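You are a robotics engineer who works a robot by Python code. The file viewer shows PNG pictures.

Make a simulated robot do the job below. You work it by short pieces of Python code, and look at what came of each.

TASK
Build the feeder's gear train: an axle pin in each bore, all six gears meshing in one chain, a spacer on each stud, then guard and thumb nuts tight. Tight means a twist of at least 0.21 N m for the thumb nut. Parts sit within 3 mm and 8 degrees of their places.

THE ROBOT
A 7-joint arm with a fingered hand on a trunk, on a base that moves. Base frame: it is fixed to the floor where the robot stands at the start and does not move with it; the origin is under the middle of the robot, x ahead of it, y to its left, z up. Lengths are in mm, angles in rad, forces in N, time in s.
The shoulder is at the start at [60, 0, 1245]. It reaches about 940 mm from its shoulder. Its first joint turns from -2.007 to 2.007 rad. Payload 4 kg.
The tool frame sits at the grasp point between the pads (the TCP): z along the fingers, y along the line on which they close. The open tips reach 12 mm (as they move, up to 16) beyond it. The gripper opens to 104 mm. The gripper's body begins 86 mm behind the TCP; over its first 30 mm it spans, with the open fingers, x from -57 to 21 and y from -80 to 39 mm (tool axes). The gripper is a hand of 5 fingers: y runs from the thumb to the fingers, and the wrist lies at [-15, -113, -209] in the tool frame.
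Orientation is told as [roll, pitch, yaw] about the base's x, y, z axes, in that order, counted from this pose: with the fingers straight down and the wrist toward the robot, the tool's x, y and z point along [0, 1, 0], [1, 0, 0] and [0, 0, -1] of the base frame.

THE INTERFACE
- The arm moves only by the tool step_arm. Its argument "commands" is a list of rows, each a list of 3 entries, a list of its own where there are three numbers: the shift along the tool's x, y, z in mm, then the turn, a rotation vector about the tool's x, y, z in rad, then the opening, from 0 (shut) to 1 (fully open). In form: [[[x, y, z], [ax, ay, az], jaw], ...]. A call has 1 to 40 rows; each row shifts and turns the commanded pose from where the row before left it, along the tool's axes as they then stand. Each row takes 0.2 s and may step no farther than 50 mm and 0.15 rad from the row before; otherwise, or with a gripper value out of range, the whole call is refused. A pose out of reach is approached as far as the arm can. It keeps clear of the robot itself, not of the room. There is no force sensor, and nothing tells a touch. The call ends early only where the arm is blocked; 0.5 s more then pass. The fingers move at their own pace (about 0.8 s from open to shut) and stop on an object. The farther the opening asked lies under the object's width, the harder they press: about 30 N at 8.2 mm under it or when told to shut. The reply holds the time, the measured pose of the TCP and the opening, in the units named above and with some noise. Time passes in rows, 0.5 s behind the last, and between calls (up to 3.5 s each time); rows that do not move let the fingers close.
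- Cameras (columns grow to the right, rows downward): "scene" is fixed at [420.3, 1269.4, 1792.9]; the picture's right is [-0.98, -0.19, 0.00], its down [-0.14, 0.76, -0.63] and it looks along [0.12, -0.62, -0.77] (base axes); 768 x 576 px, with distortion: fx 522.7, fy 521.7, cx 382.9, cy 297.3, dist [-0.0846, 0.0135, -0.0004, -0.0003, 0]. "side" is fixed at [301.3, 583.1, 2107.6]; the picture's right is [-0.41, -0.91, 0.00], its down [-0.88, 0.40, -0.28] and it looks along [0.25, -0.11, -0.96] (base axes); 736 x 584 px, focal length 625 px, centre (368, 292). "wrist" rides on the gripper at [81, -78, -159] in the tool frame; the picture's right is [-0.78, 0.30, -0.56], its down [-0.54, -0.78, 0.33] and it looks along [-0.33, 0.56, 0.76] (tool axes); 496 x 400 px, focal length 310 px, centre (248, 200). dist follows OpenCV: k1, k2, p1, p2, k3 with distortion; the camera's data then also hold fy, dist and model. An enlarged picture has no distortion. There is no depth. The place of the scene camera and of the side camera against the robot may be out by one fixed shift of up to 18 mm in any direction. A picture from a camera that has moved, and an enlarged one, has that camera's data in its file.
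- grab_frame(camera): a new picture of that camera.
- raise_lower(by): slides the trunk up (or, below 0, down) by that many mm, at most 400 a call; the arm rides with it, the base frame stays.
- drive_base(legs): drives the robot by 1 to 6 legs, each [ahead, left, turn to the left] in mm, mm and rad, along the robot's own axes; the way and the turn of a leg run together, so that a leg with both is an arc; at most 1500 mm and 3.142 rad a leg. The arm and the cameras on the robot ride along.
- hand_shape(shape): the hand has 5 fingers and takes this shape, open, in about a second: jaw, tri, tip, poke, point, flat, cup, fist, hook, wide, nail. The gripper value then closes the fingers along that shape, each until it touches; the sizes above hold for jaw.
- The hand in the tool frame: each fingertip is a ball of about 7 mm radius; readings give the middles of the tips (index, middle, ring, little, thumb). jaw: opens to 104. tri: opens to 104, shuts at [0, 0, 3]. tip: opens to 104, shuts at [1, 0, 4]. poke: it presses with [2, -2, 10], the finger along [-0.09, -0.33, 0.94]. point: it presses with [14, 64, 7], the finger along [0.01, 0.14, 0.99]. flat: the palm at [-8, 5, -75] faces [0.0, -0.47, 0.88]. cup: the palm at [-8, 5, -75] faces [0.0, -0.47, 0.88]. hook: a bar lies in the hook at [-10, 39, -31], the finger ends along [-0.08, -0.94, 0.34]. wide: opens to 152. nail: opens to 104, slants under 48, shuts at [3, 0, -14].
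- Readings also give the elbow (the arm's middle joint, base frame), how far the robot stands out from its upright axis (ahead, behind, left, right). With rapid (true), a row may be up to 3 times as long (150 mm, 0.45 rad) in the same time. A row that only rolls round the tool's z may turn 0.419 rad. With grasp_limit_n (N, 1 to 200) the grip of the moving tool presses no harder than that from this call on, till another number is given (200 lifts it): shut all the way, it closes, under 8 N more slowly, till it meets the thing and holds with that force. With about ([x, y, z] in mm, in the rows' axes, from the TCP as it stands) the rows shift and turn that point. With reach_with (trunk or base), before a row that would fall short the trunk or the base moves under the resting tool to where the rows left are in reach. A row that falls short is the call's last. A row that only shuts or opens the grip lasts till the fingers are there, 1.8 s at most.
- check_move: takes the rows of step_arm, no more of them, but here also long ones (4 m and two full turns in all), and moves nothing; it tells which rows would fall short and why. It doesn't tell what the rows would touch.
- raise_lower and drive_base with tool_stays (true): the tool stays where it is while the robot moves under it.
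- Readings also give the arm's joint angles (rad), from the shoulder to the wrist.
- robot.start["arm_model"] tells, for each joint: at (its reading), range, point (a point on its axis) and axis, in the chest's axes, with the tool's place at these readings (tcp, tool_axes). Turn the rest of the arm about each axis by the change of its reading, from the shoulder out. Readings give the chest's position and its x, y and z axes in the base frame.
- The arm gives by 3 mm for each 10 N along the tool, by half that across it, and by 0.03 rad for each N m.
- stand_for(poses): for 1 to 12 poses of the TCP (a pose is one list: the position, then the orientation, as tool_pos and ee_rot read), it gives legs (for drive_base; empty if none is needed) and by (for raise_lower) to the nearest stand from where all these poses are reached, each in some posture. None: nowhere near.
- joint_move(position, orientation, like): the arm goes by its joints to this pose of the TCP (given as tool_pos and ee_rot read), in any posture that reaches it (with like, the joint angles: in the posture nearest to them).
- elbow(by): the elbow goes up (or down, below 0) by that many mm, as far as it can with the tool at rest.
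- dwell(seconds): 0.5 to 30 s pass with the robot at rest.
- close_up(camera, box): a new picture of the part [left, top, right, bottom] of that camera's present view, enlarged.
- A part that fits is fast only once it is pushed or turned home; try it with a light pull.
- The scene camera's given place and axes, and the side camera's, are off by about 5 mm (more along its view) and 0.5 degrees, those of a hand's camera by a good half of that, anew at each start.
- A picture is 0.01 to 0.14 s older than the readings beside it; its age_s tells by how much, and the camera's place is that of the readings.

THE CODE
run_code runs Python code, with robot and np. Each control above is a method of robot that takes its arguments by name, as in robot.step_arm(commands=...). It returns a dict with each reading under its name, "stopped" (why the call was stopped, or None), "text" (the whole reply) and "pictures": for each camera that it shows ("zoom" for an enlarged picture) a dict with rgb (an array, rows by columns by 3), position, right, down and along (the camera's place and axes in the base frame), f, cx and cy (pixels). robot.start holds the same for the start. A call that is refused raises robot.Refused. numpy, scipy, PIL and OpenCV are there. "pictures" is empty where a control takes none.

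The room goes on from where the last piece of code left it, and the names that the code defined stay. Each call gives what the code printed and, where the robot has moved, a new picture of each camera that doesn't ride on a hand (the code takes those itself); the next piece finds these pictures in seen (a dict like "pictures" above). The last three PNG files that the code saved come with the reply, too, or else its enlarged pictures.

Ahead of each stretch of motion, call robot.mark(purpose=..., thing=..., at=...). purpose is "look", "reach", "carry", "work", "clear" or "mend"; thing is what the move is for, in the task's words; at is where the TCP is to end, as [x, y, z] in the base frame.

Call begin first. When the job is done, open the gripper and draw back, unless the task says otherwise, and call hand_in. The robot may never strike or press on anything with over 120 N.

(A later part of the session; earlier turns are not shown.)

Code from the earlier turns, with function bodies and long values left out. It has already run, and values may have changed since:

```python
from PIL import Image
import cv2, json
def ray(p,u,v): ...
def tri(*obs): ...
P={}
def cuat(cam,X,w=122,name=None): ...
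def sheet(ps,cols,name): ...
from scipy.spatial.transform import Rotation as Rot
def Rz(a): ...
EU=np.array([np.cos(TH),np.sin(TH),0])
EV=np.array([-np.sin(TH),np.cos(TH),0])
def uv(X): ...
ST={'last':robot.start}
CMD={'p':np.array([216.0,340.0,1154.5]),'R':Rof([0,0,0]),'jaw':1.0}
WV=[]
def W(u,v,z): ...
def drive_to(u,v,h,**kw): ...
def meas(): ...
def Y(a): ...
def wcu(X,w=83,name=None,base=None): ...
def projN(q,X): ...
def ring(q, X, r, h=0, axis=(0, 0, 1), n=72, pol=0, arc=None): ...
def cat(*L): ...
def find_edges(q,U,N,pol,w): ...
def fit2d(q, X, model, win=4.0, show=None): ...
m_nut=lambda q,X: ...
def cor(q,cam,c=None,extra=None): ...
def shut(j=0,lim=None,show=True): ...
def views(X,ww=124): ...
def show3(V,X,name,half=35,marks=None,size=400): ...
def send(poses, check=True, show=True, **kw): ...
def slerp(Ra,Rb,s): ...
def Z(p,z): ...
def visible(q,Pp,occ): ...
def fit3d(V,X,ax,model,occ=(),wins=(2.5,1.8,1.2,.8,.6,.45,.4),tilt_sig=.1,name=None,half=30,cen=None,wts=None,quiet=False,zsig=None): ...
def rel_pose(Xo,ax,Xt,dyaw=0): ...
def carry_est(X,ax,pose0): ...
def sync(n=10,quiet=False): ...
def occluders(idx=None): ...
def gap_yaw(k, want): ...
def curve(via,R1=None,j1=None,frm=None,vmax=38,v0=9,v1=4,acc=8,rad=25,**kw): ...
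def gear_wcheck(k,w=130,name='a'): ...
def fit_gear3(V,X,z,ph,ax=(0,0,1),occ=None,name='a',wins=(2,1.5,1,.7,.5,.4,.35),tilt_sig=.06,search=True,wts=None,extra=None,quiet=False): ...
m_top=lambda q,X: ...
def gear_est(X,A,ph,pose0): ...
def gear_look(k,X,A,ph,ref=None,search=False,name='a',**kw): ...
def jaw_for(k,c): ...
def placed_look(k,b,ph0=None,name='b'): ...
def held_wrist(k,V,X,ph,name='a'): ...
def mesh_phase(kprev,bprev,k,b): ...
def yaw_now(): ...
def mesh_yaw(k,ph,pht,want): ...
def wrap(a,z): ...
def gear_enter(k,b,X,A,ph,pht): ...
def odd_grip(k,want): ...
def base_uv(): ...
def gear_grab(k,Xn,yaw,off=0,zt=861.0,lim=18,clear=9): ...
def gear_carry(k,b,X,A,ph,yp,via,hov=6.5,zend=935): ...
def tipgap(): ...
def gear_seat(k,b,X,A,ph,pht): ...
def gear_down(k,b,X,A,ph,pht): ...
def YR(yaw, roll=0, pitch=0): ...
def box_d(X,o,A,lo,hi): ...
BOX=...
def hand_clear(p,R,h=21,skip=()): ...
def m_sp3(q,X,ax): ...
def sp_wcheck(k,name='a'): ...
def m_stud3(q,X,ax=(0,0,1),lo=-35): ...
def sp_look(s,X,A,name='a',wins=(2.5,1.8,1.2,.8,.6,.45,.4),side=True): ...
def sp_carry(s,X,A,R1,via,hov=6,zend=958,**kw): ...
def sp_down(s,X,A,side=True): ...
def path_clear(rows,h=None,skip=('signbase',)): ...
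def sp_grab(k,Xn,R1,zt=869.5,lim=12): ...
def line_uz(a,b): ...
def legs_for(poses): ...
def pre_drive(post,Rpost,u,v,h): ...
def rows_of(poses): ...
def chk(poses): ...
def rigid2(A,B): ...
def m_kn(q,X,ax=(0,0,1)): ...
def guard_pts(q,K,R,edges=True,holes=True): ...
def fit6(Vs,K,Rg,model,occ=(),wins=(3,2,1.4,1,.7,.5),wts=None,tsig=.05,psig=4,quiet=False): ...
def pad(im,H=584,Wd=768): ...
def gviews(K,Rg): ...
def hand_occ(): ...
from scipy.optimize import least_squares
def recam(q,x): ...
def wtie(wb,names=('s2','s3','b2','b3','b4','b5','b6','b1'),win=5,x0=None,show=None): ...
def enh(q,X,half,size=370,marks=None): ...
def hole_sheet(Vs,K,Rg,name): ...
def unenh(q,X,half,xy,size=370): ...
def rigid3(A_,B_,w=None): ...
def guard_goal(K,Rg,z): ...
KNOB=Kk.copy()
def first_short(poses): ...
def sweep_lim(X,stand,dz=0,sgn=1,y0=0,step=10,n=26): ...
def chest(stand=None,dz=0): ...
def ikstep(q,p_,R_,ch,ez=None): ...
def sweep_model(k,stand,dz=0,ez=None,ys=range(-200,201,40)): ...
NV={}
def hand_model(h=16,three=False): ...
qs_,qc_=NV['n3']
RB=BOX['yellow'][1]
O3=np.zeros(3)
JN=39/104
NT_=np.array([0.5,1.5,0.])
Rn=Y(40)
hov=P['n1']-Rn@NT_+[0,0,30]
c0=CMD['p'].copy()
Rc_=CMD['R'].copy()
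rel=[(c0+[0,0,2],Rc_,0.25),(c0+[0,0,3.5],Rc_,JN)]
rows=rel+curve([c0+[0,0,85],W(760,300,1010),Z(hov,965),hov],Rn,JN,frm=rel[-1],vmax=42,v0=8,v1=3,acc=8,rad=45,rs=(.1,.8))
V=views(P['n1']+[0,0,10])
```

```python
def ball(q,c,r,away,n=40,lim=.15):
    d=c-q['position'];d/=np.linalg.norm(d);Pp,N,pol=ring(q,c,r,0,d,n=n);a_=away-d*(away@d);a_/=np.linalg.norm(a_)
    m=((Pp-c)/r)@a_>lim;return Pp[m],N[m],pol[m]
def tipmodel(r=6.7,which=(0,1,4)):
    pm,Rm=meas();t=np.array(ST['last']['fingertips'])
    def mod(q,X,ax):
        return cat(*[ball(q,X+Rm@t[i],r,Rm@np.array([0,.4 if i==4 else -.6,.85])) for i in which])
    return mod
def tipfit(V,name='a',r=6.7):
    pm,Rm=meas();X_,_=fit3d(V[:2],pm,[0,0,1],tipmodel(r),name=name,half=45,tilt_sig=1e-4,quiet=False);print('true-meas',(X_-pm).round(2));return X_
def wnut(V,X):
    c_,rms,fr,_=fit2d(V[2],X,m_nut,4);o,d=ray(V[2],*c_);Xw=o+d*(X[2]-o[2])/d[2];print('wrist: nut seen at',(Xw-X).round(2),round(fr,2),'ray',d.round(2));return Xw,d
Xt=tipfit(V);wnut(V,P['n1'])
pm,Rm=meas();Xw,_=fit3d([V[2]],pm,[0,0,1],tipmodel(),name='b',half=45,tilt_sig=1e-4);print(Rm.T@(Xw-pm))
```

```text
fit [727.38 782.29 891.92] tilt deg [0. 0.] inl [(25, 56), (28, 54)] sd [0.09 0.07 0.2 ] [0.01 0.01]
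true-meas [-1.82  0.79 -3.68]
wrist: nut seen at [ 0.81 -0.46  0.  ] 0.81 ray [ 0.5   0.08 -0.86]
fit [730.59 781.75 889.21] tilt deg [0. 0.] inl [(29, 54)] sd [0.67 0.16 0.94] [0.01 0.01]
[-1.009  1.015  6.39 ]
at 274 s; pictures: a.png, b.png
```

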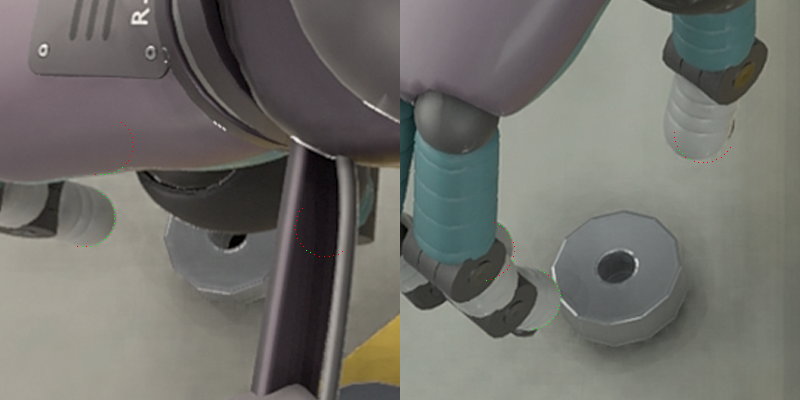

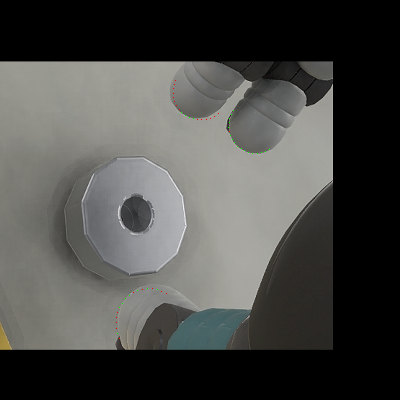

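```python
def descend(dxy,dz,j=None,R1=None):
    c0=CMD['p'].copy();j=CMD['jaw'] if j is None else j;R1=CMD['R'] if R1 is None else R1;dxy=np.r_[dxy[:2],0]
    return [(c0+dxy*min(1,f*2.5)+[0,0,-dz*f],R1,j) for f in (.15,.4,.65,.85,.96,1,1)]
send(descend([-.8,-.2],27.8))
V=views(P['n1']);Xt=tipfit(V,None);wnut(V,P['n1']);show3(V,P['n1'],'a',half=50,size=500)
```

```text
t 275.5 pos [727.0, 781.7, 866.2] rot [0.0, 0.005, 0.975] w 40.1 stopped None q [0.227, 1.761, 1.302, 1.398, -1.969, 0.667, 0.405] base [164.4, 435.5, 0.007]
   err [ 0.353 -0.001  1.238] rot err mrad [-0.1  4.  -4.9] tips [7.7, 25.9, 3.1] [-9.2, 25.9, 2.5] [0.6, -28.5, 3.4] rows 7
fit [725.55 781.63 864.3 ] tilt deg [0. 0.] inl [(21, 56), (29, 54)] sd [0.1  0.09 0.22] [0.01 0.01]
true-meas [-1.45 -0.07 -1.9 ]
wrist: nut seen at [ 2.22 -0.62  0.  ] 0.81 ray [ 0.56  0.09 -0.82]
at 276 s; pictures: scene, side, a.png
```

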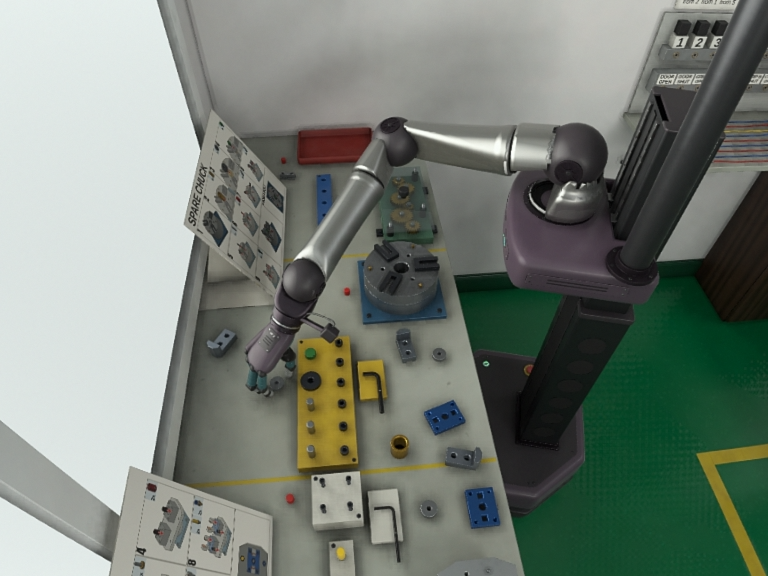

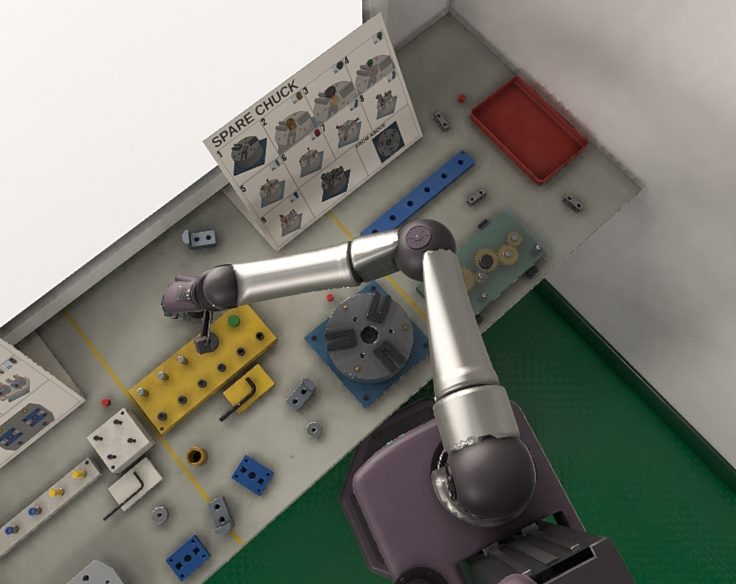

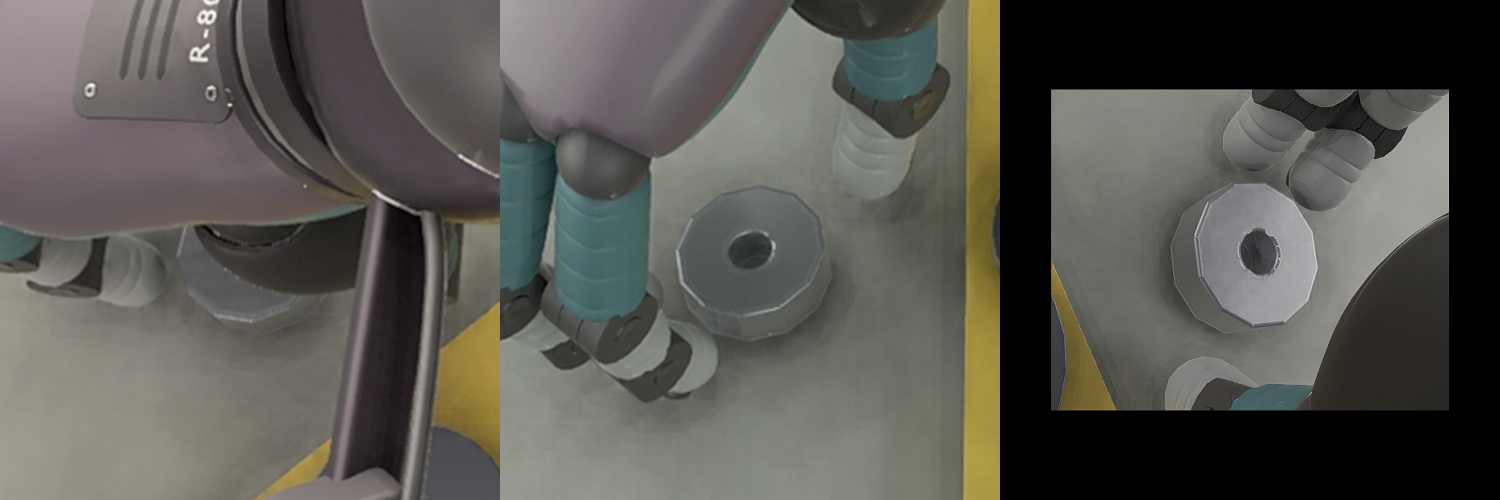

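```python
c0=CMD['p']+[1.3,.4,-1.3]
send([(c0,CMD['R'],JN-.04)]);shut(0,25)
pm,Rm=meas();NP0=(pm.copy(),Rm.copy())
V=views(P['n1']);show3(V,P['n1'],'a',half=40,size=500,marks=lambda q:ring(q,P['n1'],15,0,n=60)[0])
Xw,d_=wnut(V,P['n1'])
```

```text
t 276.3 pos [727.4, 781.5, 863.7] rot [0.0, 0.005, 0.975] w 31.3 stopped None q [0.223, 1.765, 1.3, 1.388, -1.963, 0.661, 0.396] base [164.4, 435.5, 0.007]
   err [-0.547 -0.601  0.038] rot err mrad [-0.1  4.  -4.9] tips [7.8, 21.8, 4.3] [-8.3, 21.5, 2.9] [-0.1, -21.1, 2.5] rows 1
t 277.3 pos [727.3, 781.5, 863.8] rot [0.0, 0.005, 0.975] w 22.6 stopped None q [0.223, 1.765, 1.3, 1.388, -1.963, 0.661, 0.396] base [164.4, 435.5, 0.007]
   tips [9.4, 15.7, 3.8] [-8.6, 16.3, 3.1] [0.3, -19.9, 3.0]
wrist: nut seen at [-0.25 -3.07  0.  ] 0.85 ray [ 0.55  0.09 -0.83]
at 277 s; pictures: scene, side, a.png
```

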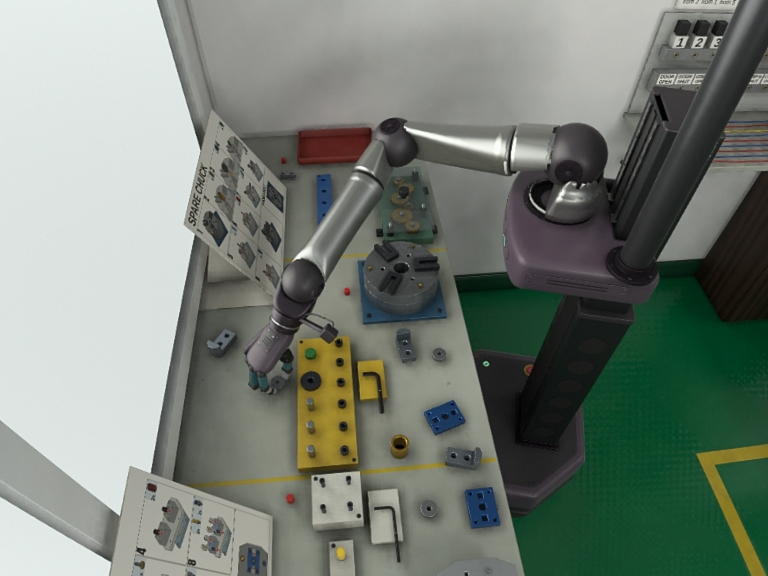

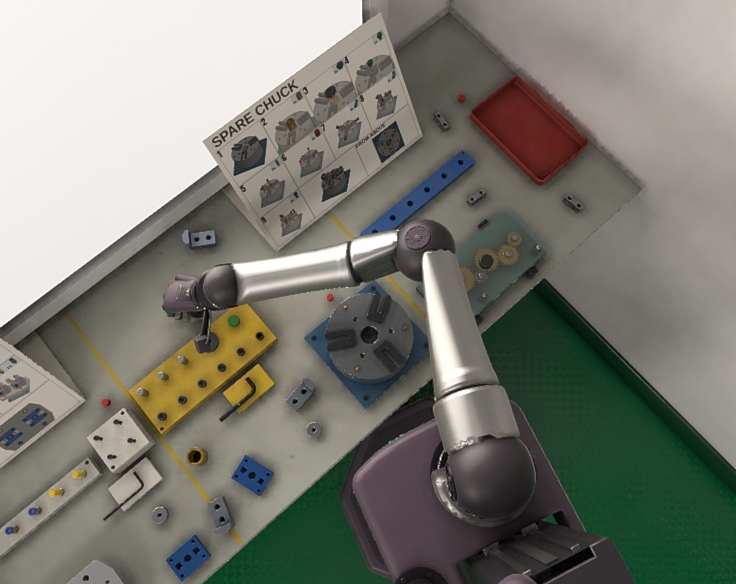

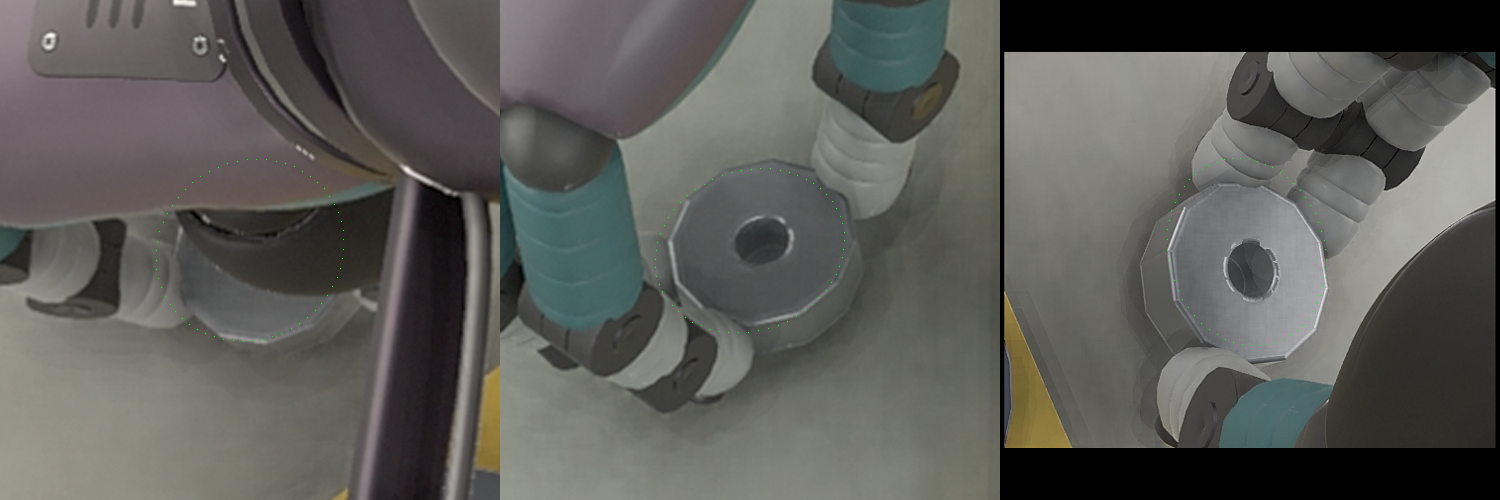

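```python
NT_=np.array([0.4,-1.0,0.])
robot.mark(purpose='carry',thing='thumb nut',at=Z(P['s3top'],927).tolist())
c0=CMD['p'].copy()
rows=curve([c0+[0,0,60],Z(c0-EU*15-EV*25,990)],Y(35),0,vmax=30,v0=5,v1=8,acc=7,rad=30,rs=(.4,1))
send(rows)
def after_drive(b0):
    x0,y0,h0=b0;x,y,h=ST['last']['robot x, y, heading'];T_=Rz(h-h0)
    CMD['p']=np.array([x,y,0])+T_@(CMD['p']-[x0,y0,0]);CMD['R']=T_@CMD['R']
b0=list(ST['last']['robot x, y, heading']);drive_to(170,300,0.007);after_drive(b0);sync();print(base_uv())
Rn=Y(25);hov=Z(P['s3top'],945)-Rn@NT_
rows=curve([Z(hov+EV*40+EU*20,990),hov],Rn,0,vmax=38,v0=9,v1=3,acc=7,rad=40);rows.append(rows[-1])
print(path_clear(rows,21),len(rows))
send(rows);sync()
pm,Rm=meas();Xn=pm+Rm@NT_+[0,0,1]
V=views(Xn-[0,0,15]);show3(V,Xn-[0,0,15],'a',half=40,size=500,marks=lambda q:np.vstack([ring(q,Xn,15,0,n=60)[0],ring(q,P['s3top'],3,0,n=20)[0]]))
```

```text
t 279.5 pos [720.5, 753.3, 990.8] rot [-0.001, 0.0, 0.892] w 20.0 stopped None q [0.34, 1.557, 1.433, 1.602, -1.866, 0.845, 0.515] base [164.4, 435.5, 0.007]
   err [-0.018 -0.608  0.8  ] rot err mrad [-0.6 -0.8 -1.6] tips [9.4, 15.7, 3.8] [-9.0, 15.0, 3.2] [0.3, -19.9, 3.0] rows 8
t 281.1 pos [639.8, 652.4, 990.0] rot [-0.001, 0.0, 0.892] w 20.0 stopped None q [0.34, 1.557, 1.433, 1.602, -1.866, 0.845, 0.515] base [82.4, 335.9, 0.012]
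   sync drift [ 3.27 -4.58  0.51] [-2.1 -1.9 -6.8] meas-cmd [-0.39 -0.11 -0.51]
[172.841 299.574   0.   ]
(34, 'chuck') 16
t 285.3 pos [581.7, 318.0, 943.9] rot [-0.004, 0.002, 0.717] w 19.8 stopped None q [1.26, 1.587, 1.29, 1.977, -1.731, 0.677, 0.047] base [82.2, 335.6, 0.012]
   err [-0.172 -1.138 -1.1  ] rot err mrad [-4.3 -1.1 -2.1] tips [7.9, 15.8, 4.0] [-9.2, 15.1, 4.3] [0.9, -19.8, 3.1] rows 16
   sync drift [-0.36  0.28 -0.38] [ 2.   2.1 -0.1] meas-cmd [ 0.19 -1.41 -0.72]
at 285 s; pictures: scene, side, a.png
```

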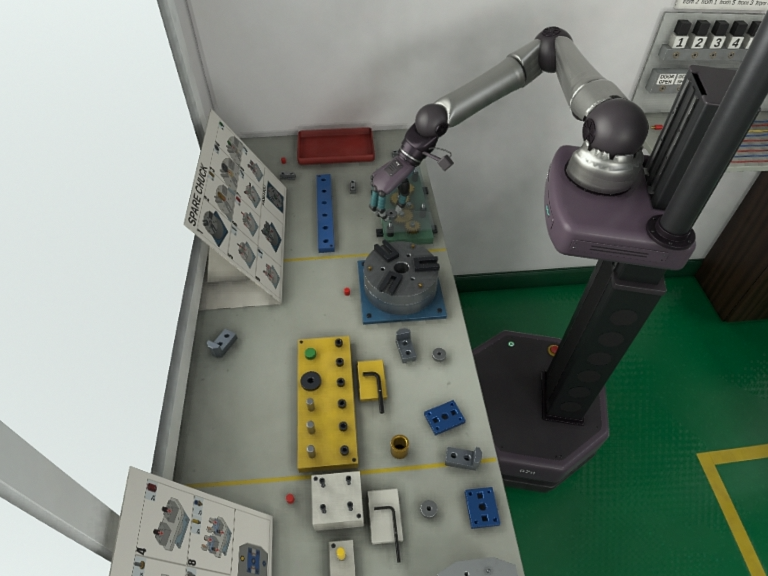

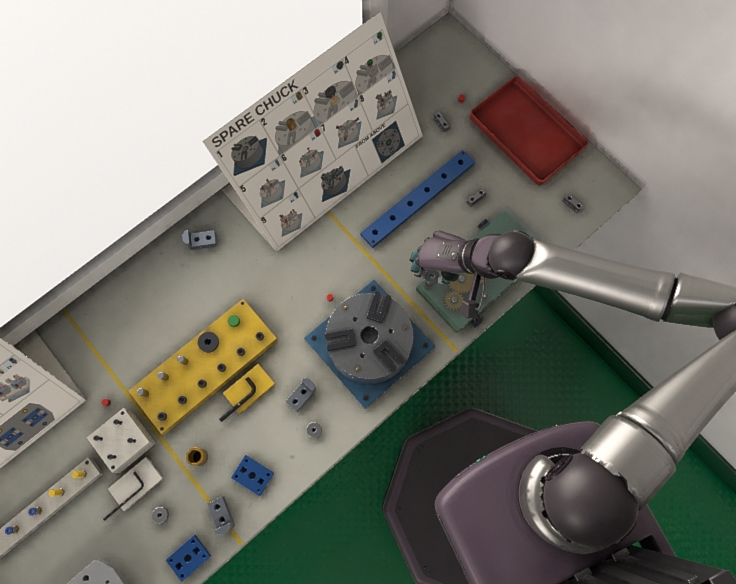

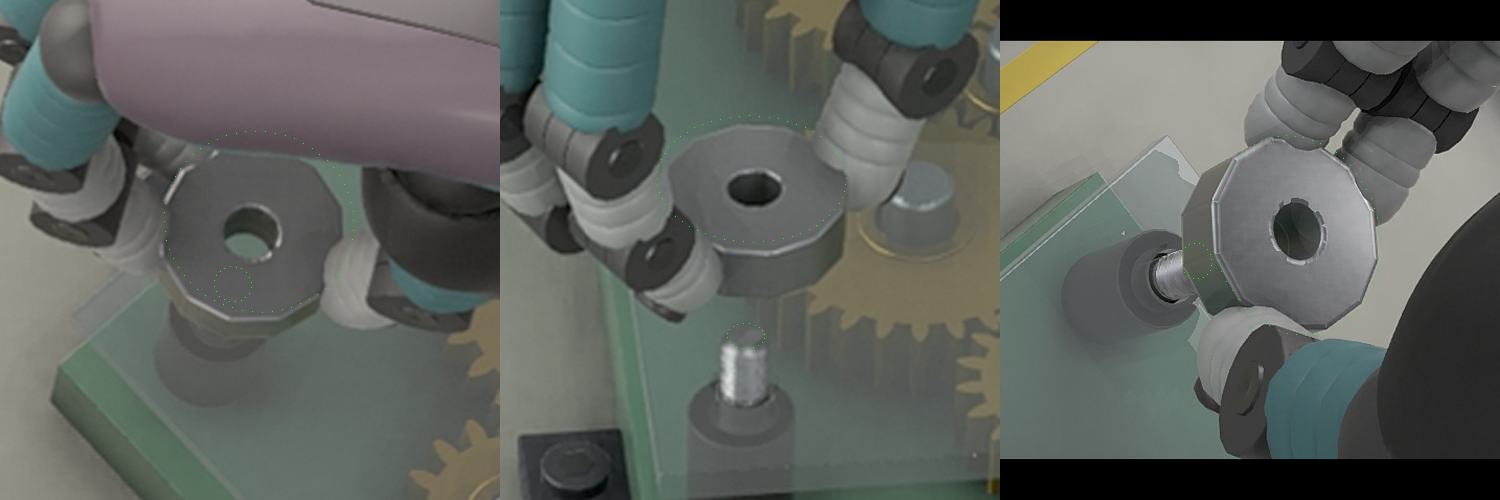

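```python
NP_=dict(R=15.0,h=9.8,b=.5,rh=4.2,zh=-.8)
def m_n12(q,K,Rg,par=None,crease=True):
    pr=par or NP_;L=[];a_=np.arange(13)*np.pi/6;D=np.stack([np.cos(a_),np.sin(a_),0*a_],1)@Rg.T;ax=Rg[:,2];cv=q['position']-K;cv/=np.linalg.norm(cv);fr=[]
    def seg(A_,B_,n=8):
        Pp=A_+np.outer(np.linspace(.12,.88,n),B_-A_);T2=projN(q,B_)-projN(q,A_);L.append((Pp,np.tile([T2[1],-T2[0]]/np.linalg.norm(T2),(n,1)),np.zeros(n)))
    for i in range(12):
        nr=D[i]+D[i+1];nr/=np.linalg.norm(nr);f=nr@cv;fr.append(f)
        t=np.clip(-f/(cv@ax),0,1)
        if f<0: # far side: silhouette on the bevel
            r_,z_=(pr['R'],-pr['b']) if t<.9 else (pr['R']-pr['b'],0)
            seg(K+D[i]*r_+ax*z_,K+D[i+1]*r_+ax*z_)
        elif f>.08:
            seg(K+D[i]*pr['R']-ax*(pr['h']-pr['b']),K+D[i+1]*pr['R']-ax*(pr['h']-pr['b']))
    for i in range(12):
        if fr[i]*fr[i-1]<0: seg(K+D[i]*pr['R']-ax*pr['b'],K+D[i]*pr['R']-ax*(pr['h']-pr['b']),6)
    L.append(ring(q,K,pr['rh'],pr['zh'],ax,n=40,pol=1,arc='far'));L.append(ring(q,K,pr['rh']+.6,0,ax,n=40,pol=1,arc='near'))
    return cat(*L)
def nut_phase(V,K,Rg,occ=()):
    best=[]
    for ph_ in np.radians(np.arange(0,30,2.5)):
        s_=0
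        for q in V:
            Pp,N,pol=m_n12(q,K,Rg@Rz(ph_));m=visible(q,Pp,occ);sc=q['f']/((K-q['position'])@q['along']);d,wt=find_edges(q,projN(q,Pp[m]),N[m],pol[m],.8*sc);s_+=np.sum(wt*np.exp(-(d/sc/.2)**2))/m.sum()
        best.append((s_,ph_))
    return Rg@Rz(max(best)[1])
def crop_ims(V,K,half=24,size=480):
    out=[]
    for q,im in zip(V,ST['ims']):
        c=projN(q,K);h=int(half*q['f']/((K-q['position'])@q['along']));im=np.pad(im,((400,400),(400,400),(0,0)));x_,y_=int(c[0])+400,int(c[1])+400
        out.append(cv2.resize(im[y_-h:y_+h,x_-h:x_+h],(size,size),interpolation=cv2.INTER_NEAREST))
    return out
ims=[]
for k in ('n2','n3'):
    Rg=nut_phase(NV[k],P[k],np.eye(3));K_,Rg=fit6(NV[k],P[k],Rg,m_n12,wins=(1,.7,.5,.4));ims+=crop_ims(NV[k],K_-[0,0,4],size=380)
sheet(ims,4,'a')
Xn0,_=fit3d(V[:2],Xn,[0,0,1],lambda q,X,ax:cat(ring(q,X,14.7,-.3,ax,arc='far'),ring(q,X,4.3,-.5,ax,n=36,pol=1)),occ=occluders(),tilt_sig=.01)
Rg=nut_phase(V[:2],Xn0,np.eye(3),occluders());K_,Rg=fit6(V[:2],Xn0,Rg,m_n12,occ=hand_occ(),wins=(1.2,1,.7,.5,.4));ims=crop_ims(V[:2],K_-[0,0,4])
Kw,Rw=fit6(V[2:],K_,Rg,m_n12,occ=occluders(),wins=(2.5,2,1.5,1,.7,.5,.4),psig=1.5);ims+=crop_ims(V[2:],K_-[0,0,4]);sheet(ims,3,'b')
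print(np.degrees(Rg[:2,2]),np.degrees(Rw[:2,2]),Rm.T@(K_-pm),Rm.T@(Kw-pm))
```

```text
fit6 [412.66 647.24 865.09] rot deg [ 0.3   0.65 21.89] inl [(82, 126), (107, 142)] sd [0.06 0.06 0.11] [0.66 0.85 0.88]
fit6 [387.43 971.5  865.15] rot deg [ 2.24 -2.32 12.25] inl [(95, 142), (119, 142)] sd [0.06 0.07 0.11] [0.89 0.78 0.8 ]
fit [579.65 319.64 945.25] tilt deg [0.07 0.3 ] inl [(45, 64), (38, 65)] sd [0.07 0.1  0.15] [0.43 0.51]
fit6 [579.48 320.29 945.16] rot deg [-4.61  0.86 21.08] inl [(29, 37), (74, 110)] sd [0.11 0.16 0.15] [0.62 0.96 1.17]
fit6 [579.13 318.41 947.37] rot deg [-4.04  3.07 20.11] inl [(85, 98)] sd [0.45 0.09 0.73] [1.   0.77 1.39]
[-0.002  4.653] [2.306 4.482] [ 3.18  -0.173 -1.271] [ 1.983 -1.681 -3.477]
at 285 s; pictures: a.png, b.png
```

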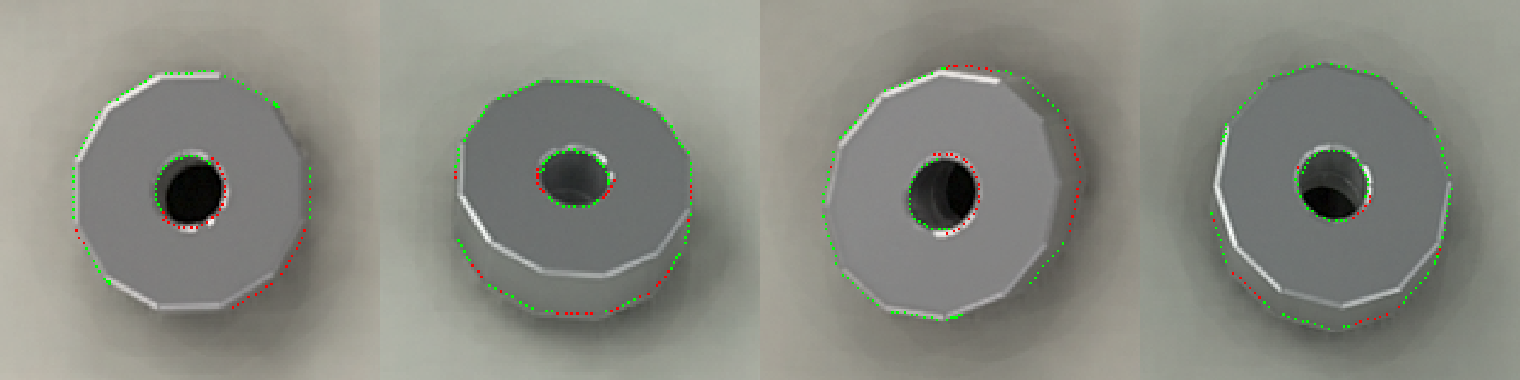

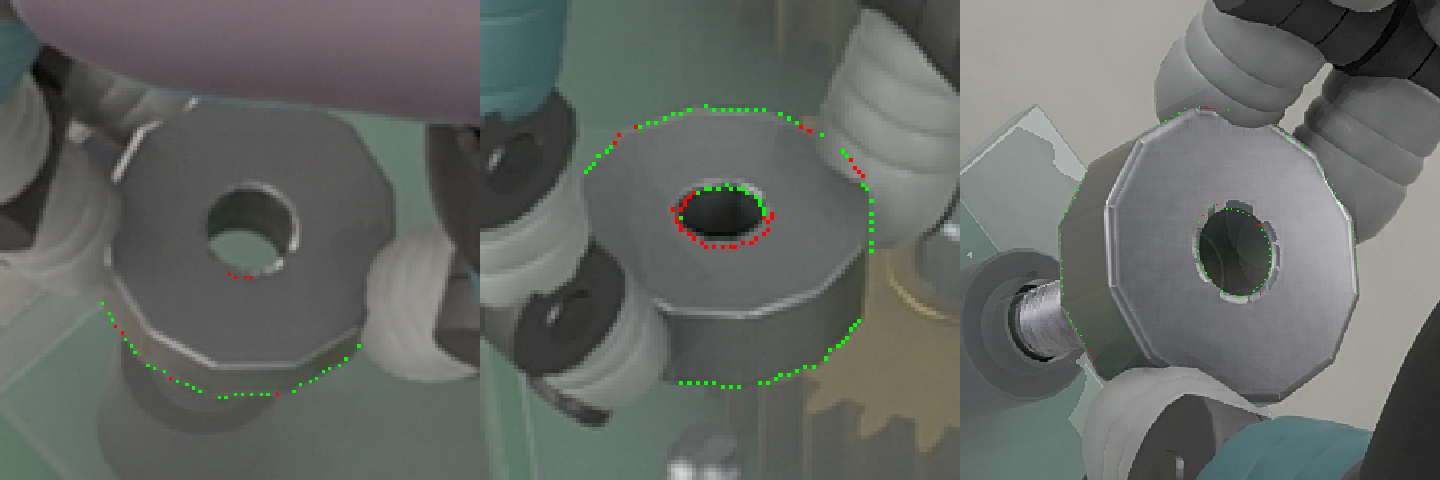

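```python
qw=cor(wcu(Xn-[0,0,3],83,base=cor(WV[-1],'wrist')),'wrist')
Image.fromarray(cv2.resize(qw['rgb'],None,fx=2.5,fy=2.5,interpolation=cv2.INTER_CUBIC)).save('a.png')
sheet([enh(V[0],K_-[0,0,4],22,size=700),enh(V[1],K_-[0,0,4],22,size=700)],2,'b')
```

```text
at 285 s; pictures: a.png, b.png
```

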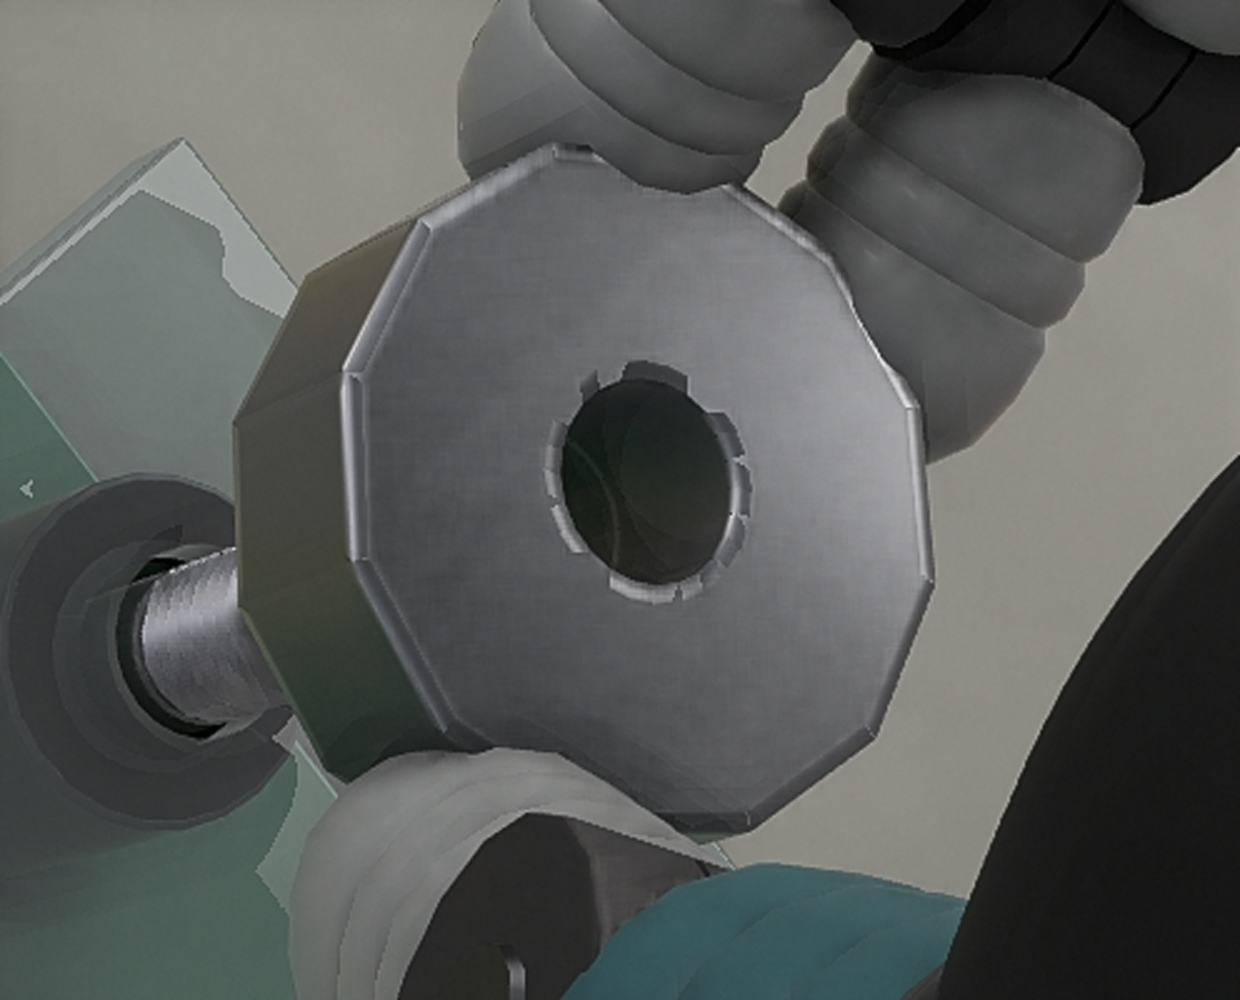

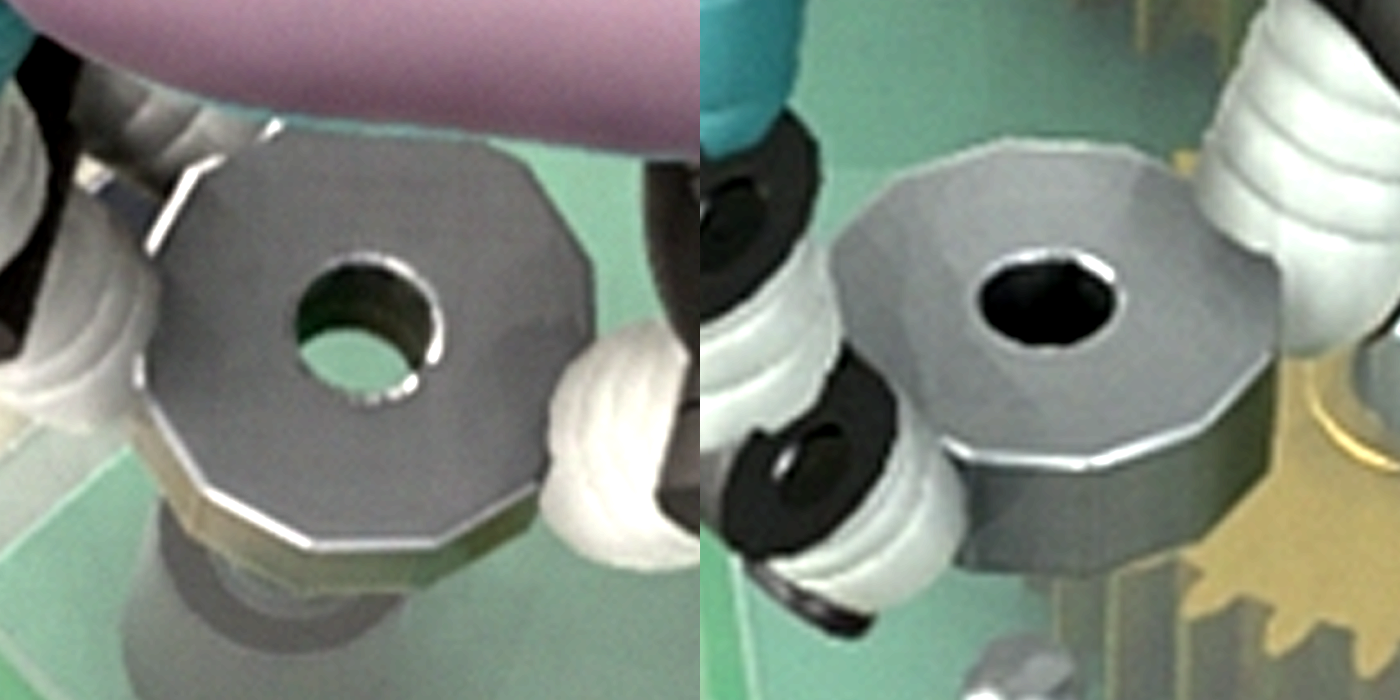

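```python
top_={0:(557,143),1:(418,220),2:(342,373),3:(349,560),4:(440,733),6:(750,831),7:(876,737),8:(935,582),9:(921,407)}
bot_={1:(308,273),2:(234,421),3:(239,606),4:(328,773)}
def f_(x):
    Rr=Rot.from_rotvec([x[3],x[4],0]).as_matrix()@Rz(x[5]);e=[]
    for d_,z_ in ((top_,0),(bot_,-x[6])):
        for i,u_ in d_.items(): e+=list(projN(qw,x[:3]+Rr@[15*np.cos(i*np.pi/6),15*np.sin(i*np.pi/6),z_])-np.array(u_)/2.5)
    return np.array(e)
best=min((least_squares(f_,np.r_[K_,0,0,a_,9.8]) for a_ in (0,1,2,3,4,5)),key=lambda s_:s_.cost);print(best.x[:3].round(2),np.degrees(best.x[3:6]).round(2),best.x[6],np.std(best.fun))
NP_=dict(R=15.0,h=9.7,b=0.0,rh=4.3)
def m_n12(q,K,Rg,par=None):
    pr=par or NP_;L=[];a_=np.arange(13)*np.pi/6;D=np.stack([np.cos(a_),np.sin(a_),0*a_],1)@Rg.T*pr['R'];ax=Rg[:,2];cv=q['position']-K;cv/=np.linalg.norm(cv);fr=[];c0=projN(q,K)
    def seg(A_,B_,n=8,pol=0):
        Pp=A_+np.outer(np.linspace(.12,.88,n),B_-A_);T2=projN(q,B_)-projN(q,A_);N=np.array([T2[1],-T2[0]])/np.linalg.norm(T2)
        if N@(projN(q,(A_+B_)/2)-c0)<0:N=-N
        L.append((Pp,np.tile(N,(n,1)),np.full(n,pol)))
    for i in range(12):
        nr=D[i]+D[i+1];nr/=np.linalg.norm(nr);f=nr@cv;fr.append(f)
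        if f<0: seg(K+D[i],K+D[i+1])
        elif f>.1: seg(K+D[i]-ax*pr['h'],K+D[i+1]-ax*pr['h']);seg(K+D[i],K+D[i+1],pol=-1)
    for i in range(12):
        if fr[i]*fr[i-1]<0: seg(K+D[i],K+D[i]-ax*pr['h'],6)
    L.append(ring(q,K,pr['rh'],0,ax,n=40,pol=1))
    return cat(*L)
ims=[]
for R_,h_ in [(14.8,9.6),(14.9,9.6),(15,9.6),(14.9,9.3),(14.9,9.9)]:
    NP_.update(R=R_,h=h_);print(R_,h_)
    for k in ('n2','n3'):
        Rg=nut_phase(NV[k],P[k],np.eye(3));Kq,Rg=fit6(NV[k],P[k],Rg,m_n12,wins=(1,.7,.5,.4),tsig=.2)
    Rg=nut_phase(V[:2],Xn0,np.eye(3),occluders());Kq,Rg=fit6(V[:2],Xn0,Rg,m_n12,occ=occluders(),wins=(1.2,1,.7,.5,.4),tsig=.2)
    Kw,Rw=fit6([qw],best.x[:3],Rot.from_rotvec([*best.x[3:5],0]).as_matrix()@Rz(best.x[5]%(np.pi/6)),m_n12,occ=occluders(),wins=(.7,.5,.3,.2),psig=3,tsig=.2)
    print('  axes',np.degrees(Rg[:2,2]).round(1),np.degrees(Rw[:2,2]).round(1))
```

```text
[580.83 318.01 944.32] [-1.18 -0.59 81.23] 9.96905230312233 0.6300944024997953
14.8 9.6
fit6 [412.68 647.36 864.37] rot deg [-2.61  0.37 18.99] inl [(95, 148), (144, 180)] sd [0.04 0.05 0.1 ] [0.4  0.59 0.88]
fit6 [387.57 971.87 863.94] rot deg [ 0.8   0.59 10.79] inl [(135, 180), (139, 180)] sd [0.04 0.03 0.1 ] [0.44 0.6  0.77]
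fit6 [579.5  319.72 944.6 ] rot deg [-3.92  0.6  21.53] inl [(107, 140), (97, 130)] sd [0.05 0.07 0.1 ] [0.35 0.48 0.96]
fit6 [579.57 318.15 945.83] rot deg [-1.51  0.64 21.54] inl [(119, 119)] sd [0.4  0.06 0.64] [0.78 0.52 1.17]
  axes [-0.1  3.9] [0.3 1.6]
14.9 9.6
fit6 [412.64 647.37 864.41] rot deg [-1.84  0.62 21.54] inl [(114, 148), (168, 180)] sd [0.03 0.05 0.09] [0.36 0.52 0.75]
fit6 [387.53 971.76 864.34] rot deg [-0.69  0.26 12.61] inl [(136, 164), (164, 180)] sd [0.03 0.03 0.1 ] [0.47 0.62 0.76]
fit6 [579.56 319.68 944.56] rot deg [-3.42  0.44 21.62] inl [(116, 140), (97, 130)] sd [0.05 0.06 0.1 ] [0.34 0.48 0.93]
fit6 [579.46 318.14 946.18] rot deg [-1.97  0.87 20.78] inl [(116, 118)] sd [0.4  0.06 0.64] [0.82 0.54 1.21]
  axes [-0.2  3.4] [0.5 2.1]
15 9.6
fit6 [412.62 647.29 864.32] rot deg [-0.91  0.71 22.02] inl [(117, 148), (168, 180)] sd [0.03 0.04 0.09] [0.33 0.47 0.68]
fit6 [387.54 971.73 864.32] rot deg [-0.22  0.11 12.46] inl [(144, 164), (172, 180)] sd [0.03 0.03 0.09] [0.42 0.59 0.69]
fit6 [579.61 319.67 944.56] rot deg [-2.88  0.25 21.47] inl [(117, 138), (93, 129)] sd [0.05 0.06 0.09] [0.34 0.49 0.91]
fit6 [580.06 318.08 945.31] rot deg [-1.6   0.69 21.01] inl [(117, 117)] sd [0.4  0.06 0.64] [0.82 0.53 1.23]
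  axes [-0.3  2.9] [0.4 1.7]
14.9 9.3
fit6 [412.65 647.36 864.41] rot deg [-1.88  0.5  21.61] inl [(112, 148), (146, 180)] sd [0.03 0.05 0.09] [0.36 0.54 0.77]
fit6 [387.55 971.74 864.39] rot deg [-1.24  0.39 12.41] inl [(142, 180), (154, 180)] sd [0.03 0.03 0.09] [0.47 0.58 0.73]
fit6 [579.55 319.66 944.49] rot deg [-3.43  0.71 21.64] inl [(113, 140), (96, 130)] sd [0.05 0.06 0.1 ] [0.34 0.49 0.92]
fit6 [579.68 318.15 945.74] rot deg [-1.19  1.24 20.55] inl [(117, 118)] sd [0.44 0.06 0.69] [0.8  0.56 1.25]
  axes [0.1 3.5] [1.  1.4]
14.9 9.9
fit6 [412.63 647.37 864.44] rot deg [-1.84  0.74 21.65] inl [(114, 148), (168, 180)] sd [0.03 0.05 0.09] [0.35 0.5  0.72]
fit6 [387.55 971.76 864.26] rot deg [-0.19  0.36 12.45] inl [(153, 180), (169, 180)] sd [0.03 0.03 0.09] [0.43 0.55 0.73]
fit6 [579.54 319.71 944.66] rot deg [-3.28  0.06 21.47] inl [(118, 140), (89, 130)] sd [0.05 0.07 0.1 ] [0.36 0.48 0.94]
fit6 [580.04 318.12 945.37] rot deg [-1.61 -0.12 21.29] inl [(116, 117)] sd [0.39 0.06 0.62] [0.81 0.53 1.22]
  axes [-0.5  3.2] [-0.4  1.5]
at 285 s; pictures: none, as the robot has not moved
```

```python
NP_.update(R=15.03,h=9.9);NH=15.4
SAX={k:Z(P[k+'top']+[.15,.2,0],0) for k in ('s1','s2','s3')}
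def nutlook(X0,Rg0=None,name='a',tsig=.05,first=True):
    V=views(X0-[0,0,6],100);occ=occluders();hocc=occ+hand_occ()[-1:]
    X1=X0
    if first: X1,_=fit3d(V[:2],X0,[0,0,1],lambda q,X,ax:cat(ring(q,X,14.8,0,ax,arc='far'),ring(q,X,4.3,0,ax,n=36,pol=1)),occ=occ,tilt_sig=.01,quiet=True)
    Rg=np.eye(3) if Rg0 is None else Rg0
    Rg=nut_phase(V[:2],X1,Rg,occ);K_,Rg=fit6(V[:2],X1,Rg,m_n12,occ=occ,wins=(1,.7,.5,.4),tsig=tsig,quiet=True);ims=crop_ims(V[:2],K_-[0,0,6],28)
    c_,_,fr,_=fit2d(V[2],K_,lambda q,X:(lambda L:tuple(l[visible(q,L[0],occ)] for l in L))(m_n12(q,X,Rg)),4);o,d=ray(V[2],*c_);Xw=o+d*((K_-o)@d)
    Kw,Rw=fit6(V[2:],Xw,Rg,m_n12,occ=occ,wins=(1,.7,.5,.3,.2),psig=.7,tsig=.2,quiet=True);ims+=crop_ims(V[2:],Kw-[0,0,6],28)
    if name: sheet(ims,3,name)
    pm,Rm=meas();print('nut',K_.round(2),'axis fixed',np.degrees(Rg[:2,2]).round(1),'wrist',np.degrees(Rw[:2,2]).round(1),'phase',np.degrees(np.arctan2(Rw[1,0],Rw[0,0])).round(1),'in tool (wrist)',(Rm.T@(Kw-pm)).round(2),'(fixed)',(Rm.T@(K_-pm)).round(2))
    return K_,Rg,Kw,Rw,V
Kn=np.array([579.6,319.65,944.6]);axn=np.array([np.radians(-.2),np.radians(1.8),1.])
pg,Rn=rel_pose(Kn,axn,Z(SAX['s3'],912.45+NH+3))
c0=CMD['p'].copy();Ra_=CMD['R'].copy();pm0,Rm0=meas()
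rows=[(np.r_[(c0+(pg-c0)*f)[:2],(c0+(pg-c0)*g_)[2]],slerp(Ra_,Rn,f),0) for f,g_ in [(.35,.2),(.75,.5),(1,.78),(1,.94),(1,1),(1,1)]]
send(rows)
Xp,axp=carry_est(Kn,axn,(pm0,Rm0));print(Xp,np.degrees(axp[:2]))
Kn,Rg,Kw,Rw,V=nutlook(Xp);print('off',(Kn-SAX['s3']).round(2))
```

```text
t 286.9 pos [582.1, 319.3, 930.8] rot [0.028, -0.012, 0.716] w 19.5 stopped None q [1.267, 1.623, 1.281, 1.953, -1.705, 0.665, 0.002] base [82.2, 335.6, 0.012]
   err [-0.818  0.533 -0.013] rot err mrad [-3.3  5.1 -2.8] tips [7.9, 15.8, 4.0] [-9.2, 15.1, 4.3] [0.9, -19.8, 3.1] rows 6
[580.009 320.927 931.577] [ 0.4  -0.11]
nut [580.46 319.95 931.07] axis fixed [-0.  1.] wrist [1.1 0.5] phase 21.1 in tool (wrist) [ 0.59 -0.58 -0.03] (fixed) [ 1.57 -0.81 -0.23]
off [ -0.55   0.97 931.07]
at 287 s; pictures: scene, side, a.png
```

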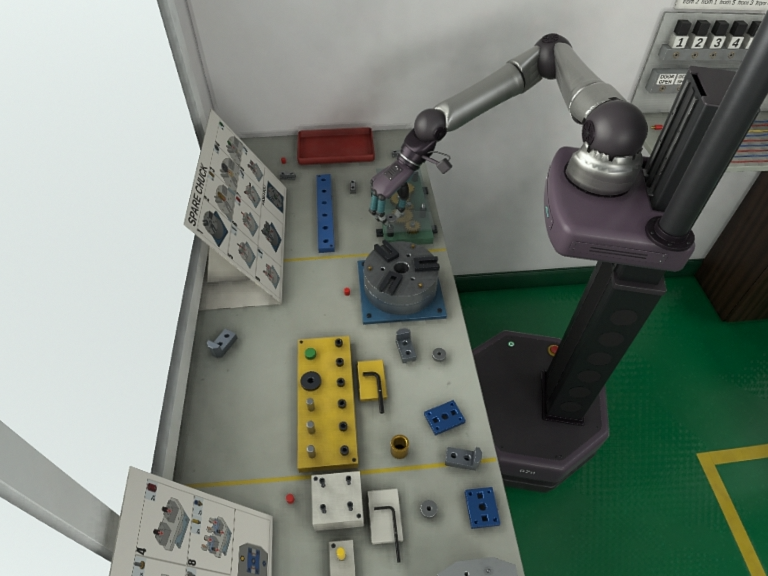

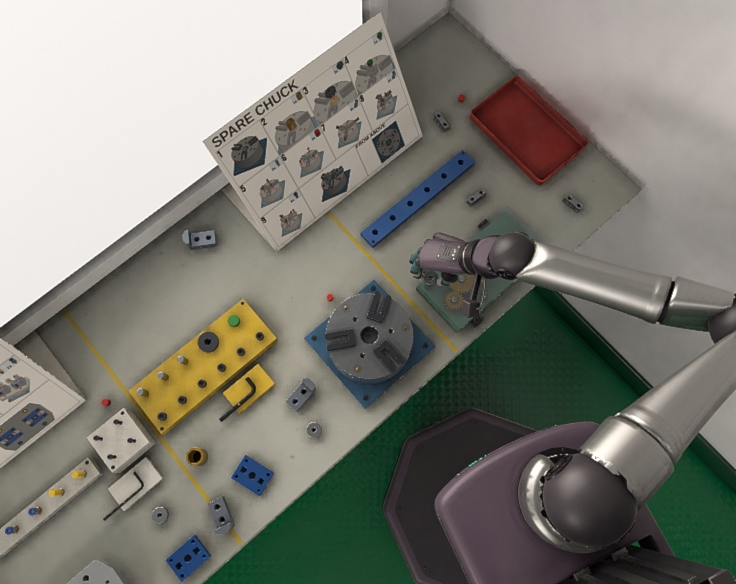

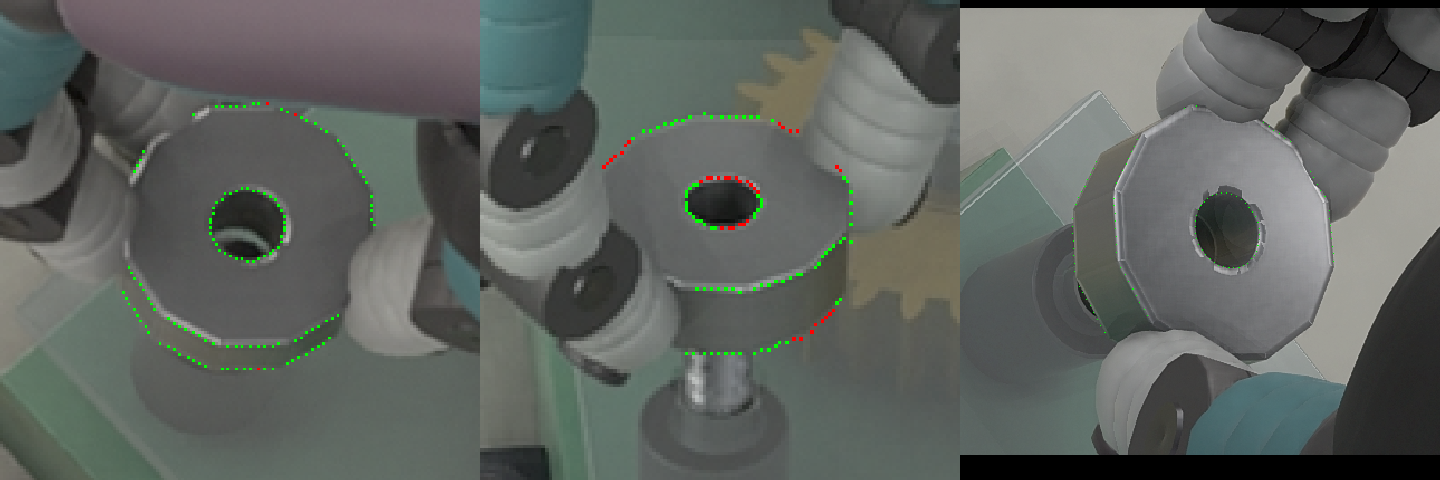

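```python
c0=CMD['p'].copy();pm0,Rm0=meas();dxy=np.array([.55,-.75,0])
send([(c0+dxy+[0,0,-dz],CMD['R'],0) for dz in (.5,2,3.5,5,6.5,7,7)])
Xp,axp=carry_est(Kn,[0,0,1],(pm0,Rm0));print(Xp)
Kn,Rg,Kw,Rw,V=nutlook(Xp);print('off',(Kn-SAX['s3']).round(2))
```

```text
t 288.3 pos [583.0, 317.8, 925.0] rot [0.028, -0.012, 0.716] w 19.6 stopped None q [1.265, 1.632, 1.267, 1.943, -1.71, 0.653, -0.007] base [82.2, 335.6, 0.012]
   err [-0.468 -0.217  1.187] rot err mrad [-3.3  5.1 -2.8] tips [7.9, 15.8, 4.0] [-9.2, 15.1, 4.3] [-0.2, -20.2, 3.2] rows 7
[581.36  318.446 925.267]
nut [581.78 318.36 924.74] axis fixed [0.4 0.5] wrist [ 1.3 -0.5] phase 23.1 in tool (wrist) [-0.11 -1.55  0.81] (fixed) [ 1.22 -0.56  0.29]
off [  0.77  -0.62 924.74]
at 288 s; pictures: scene, side, a.png
```

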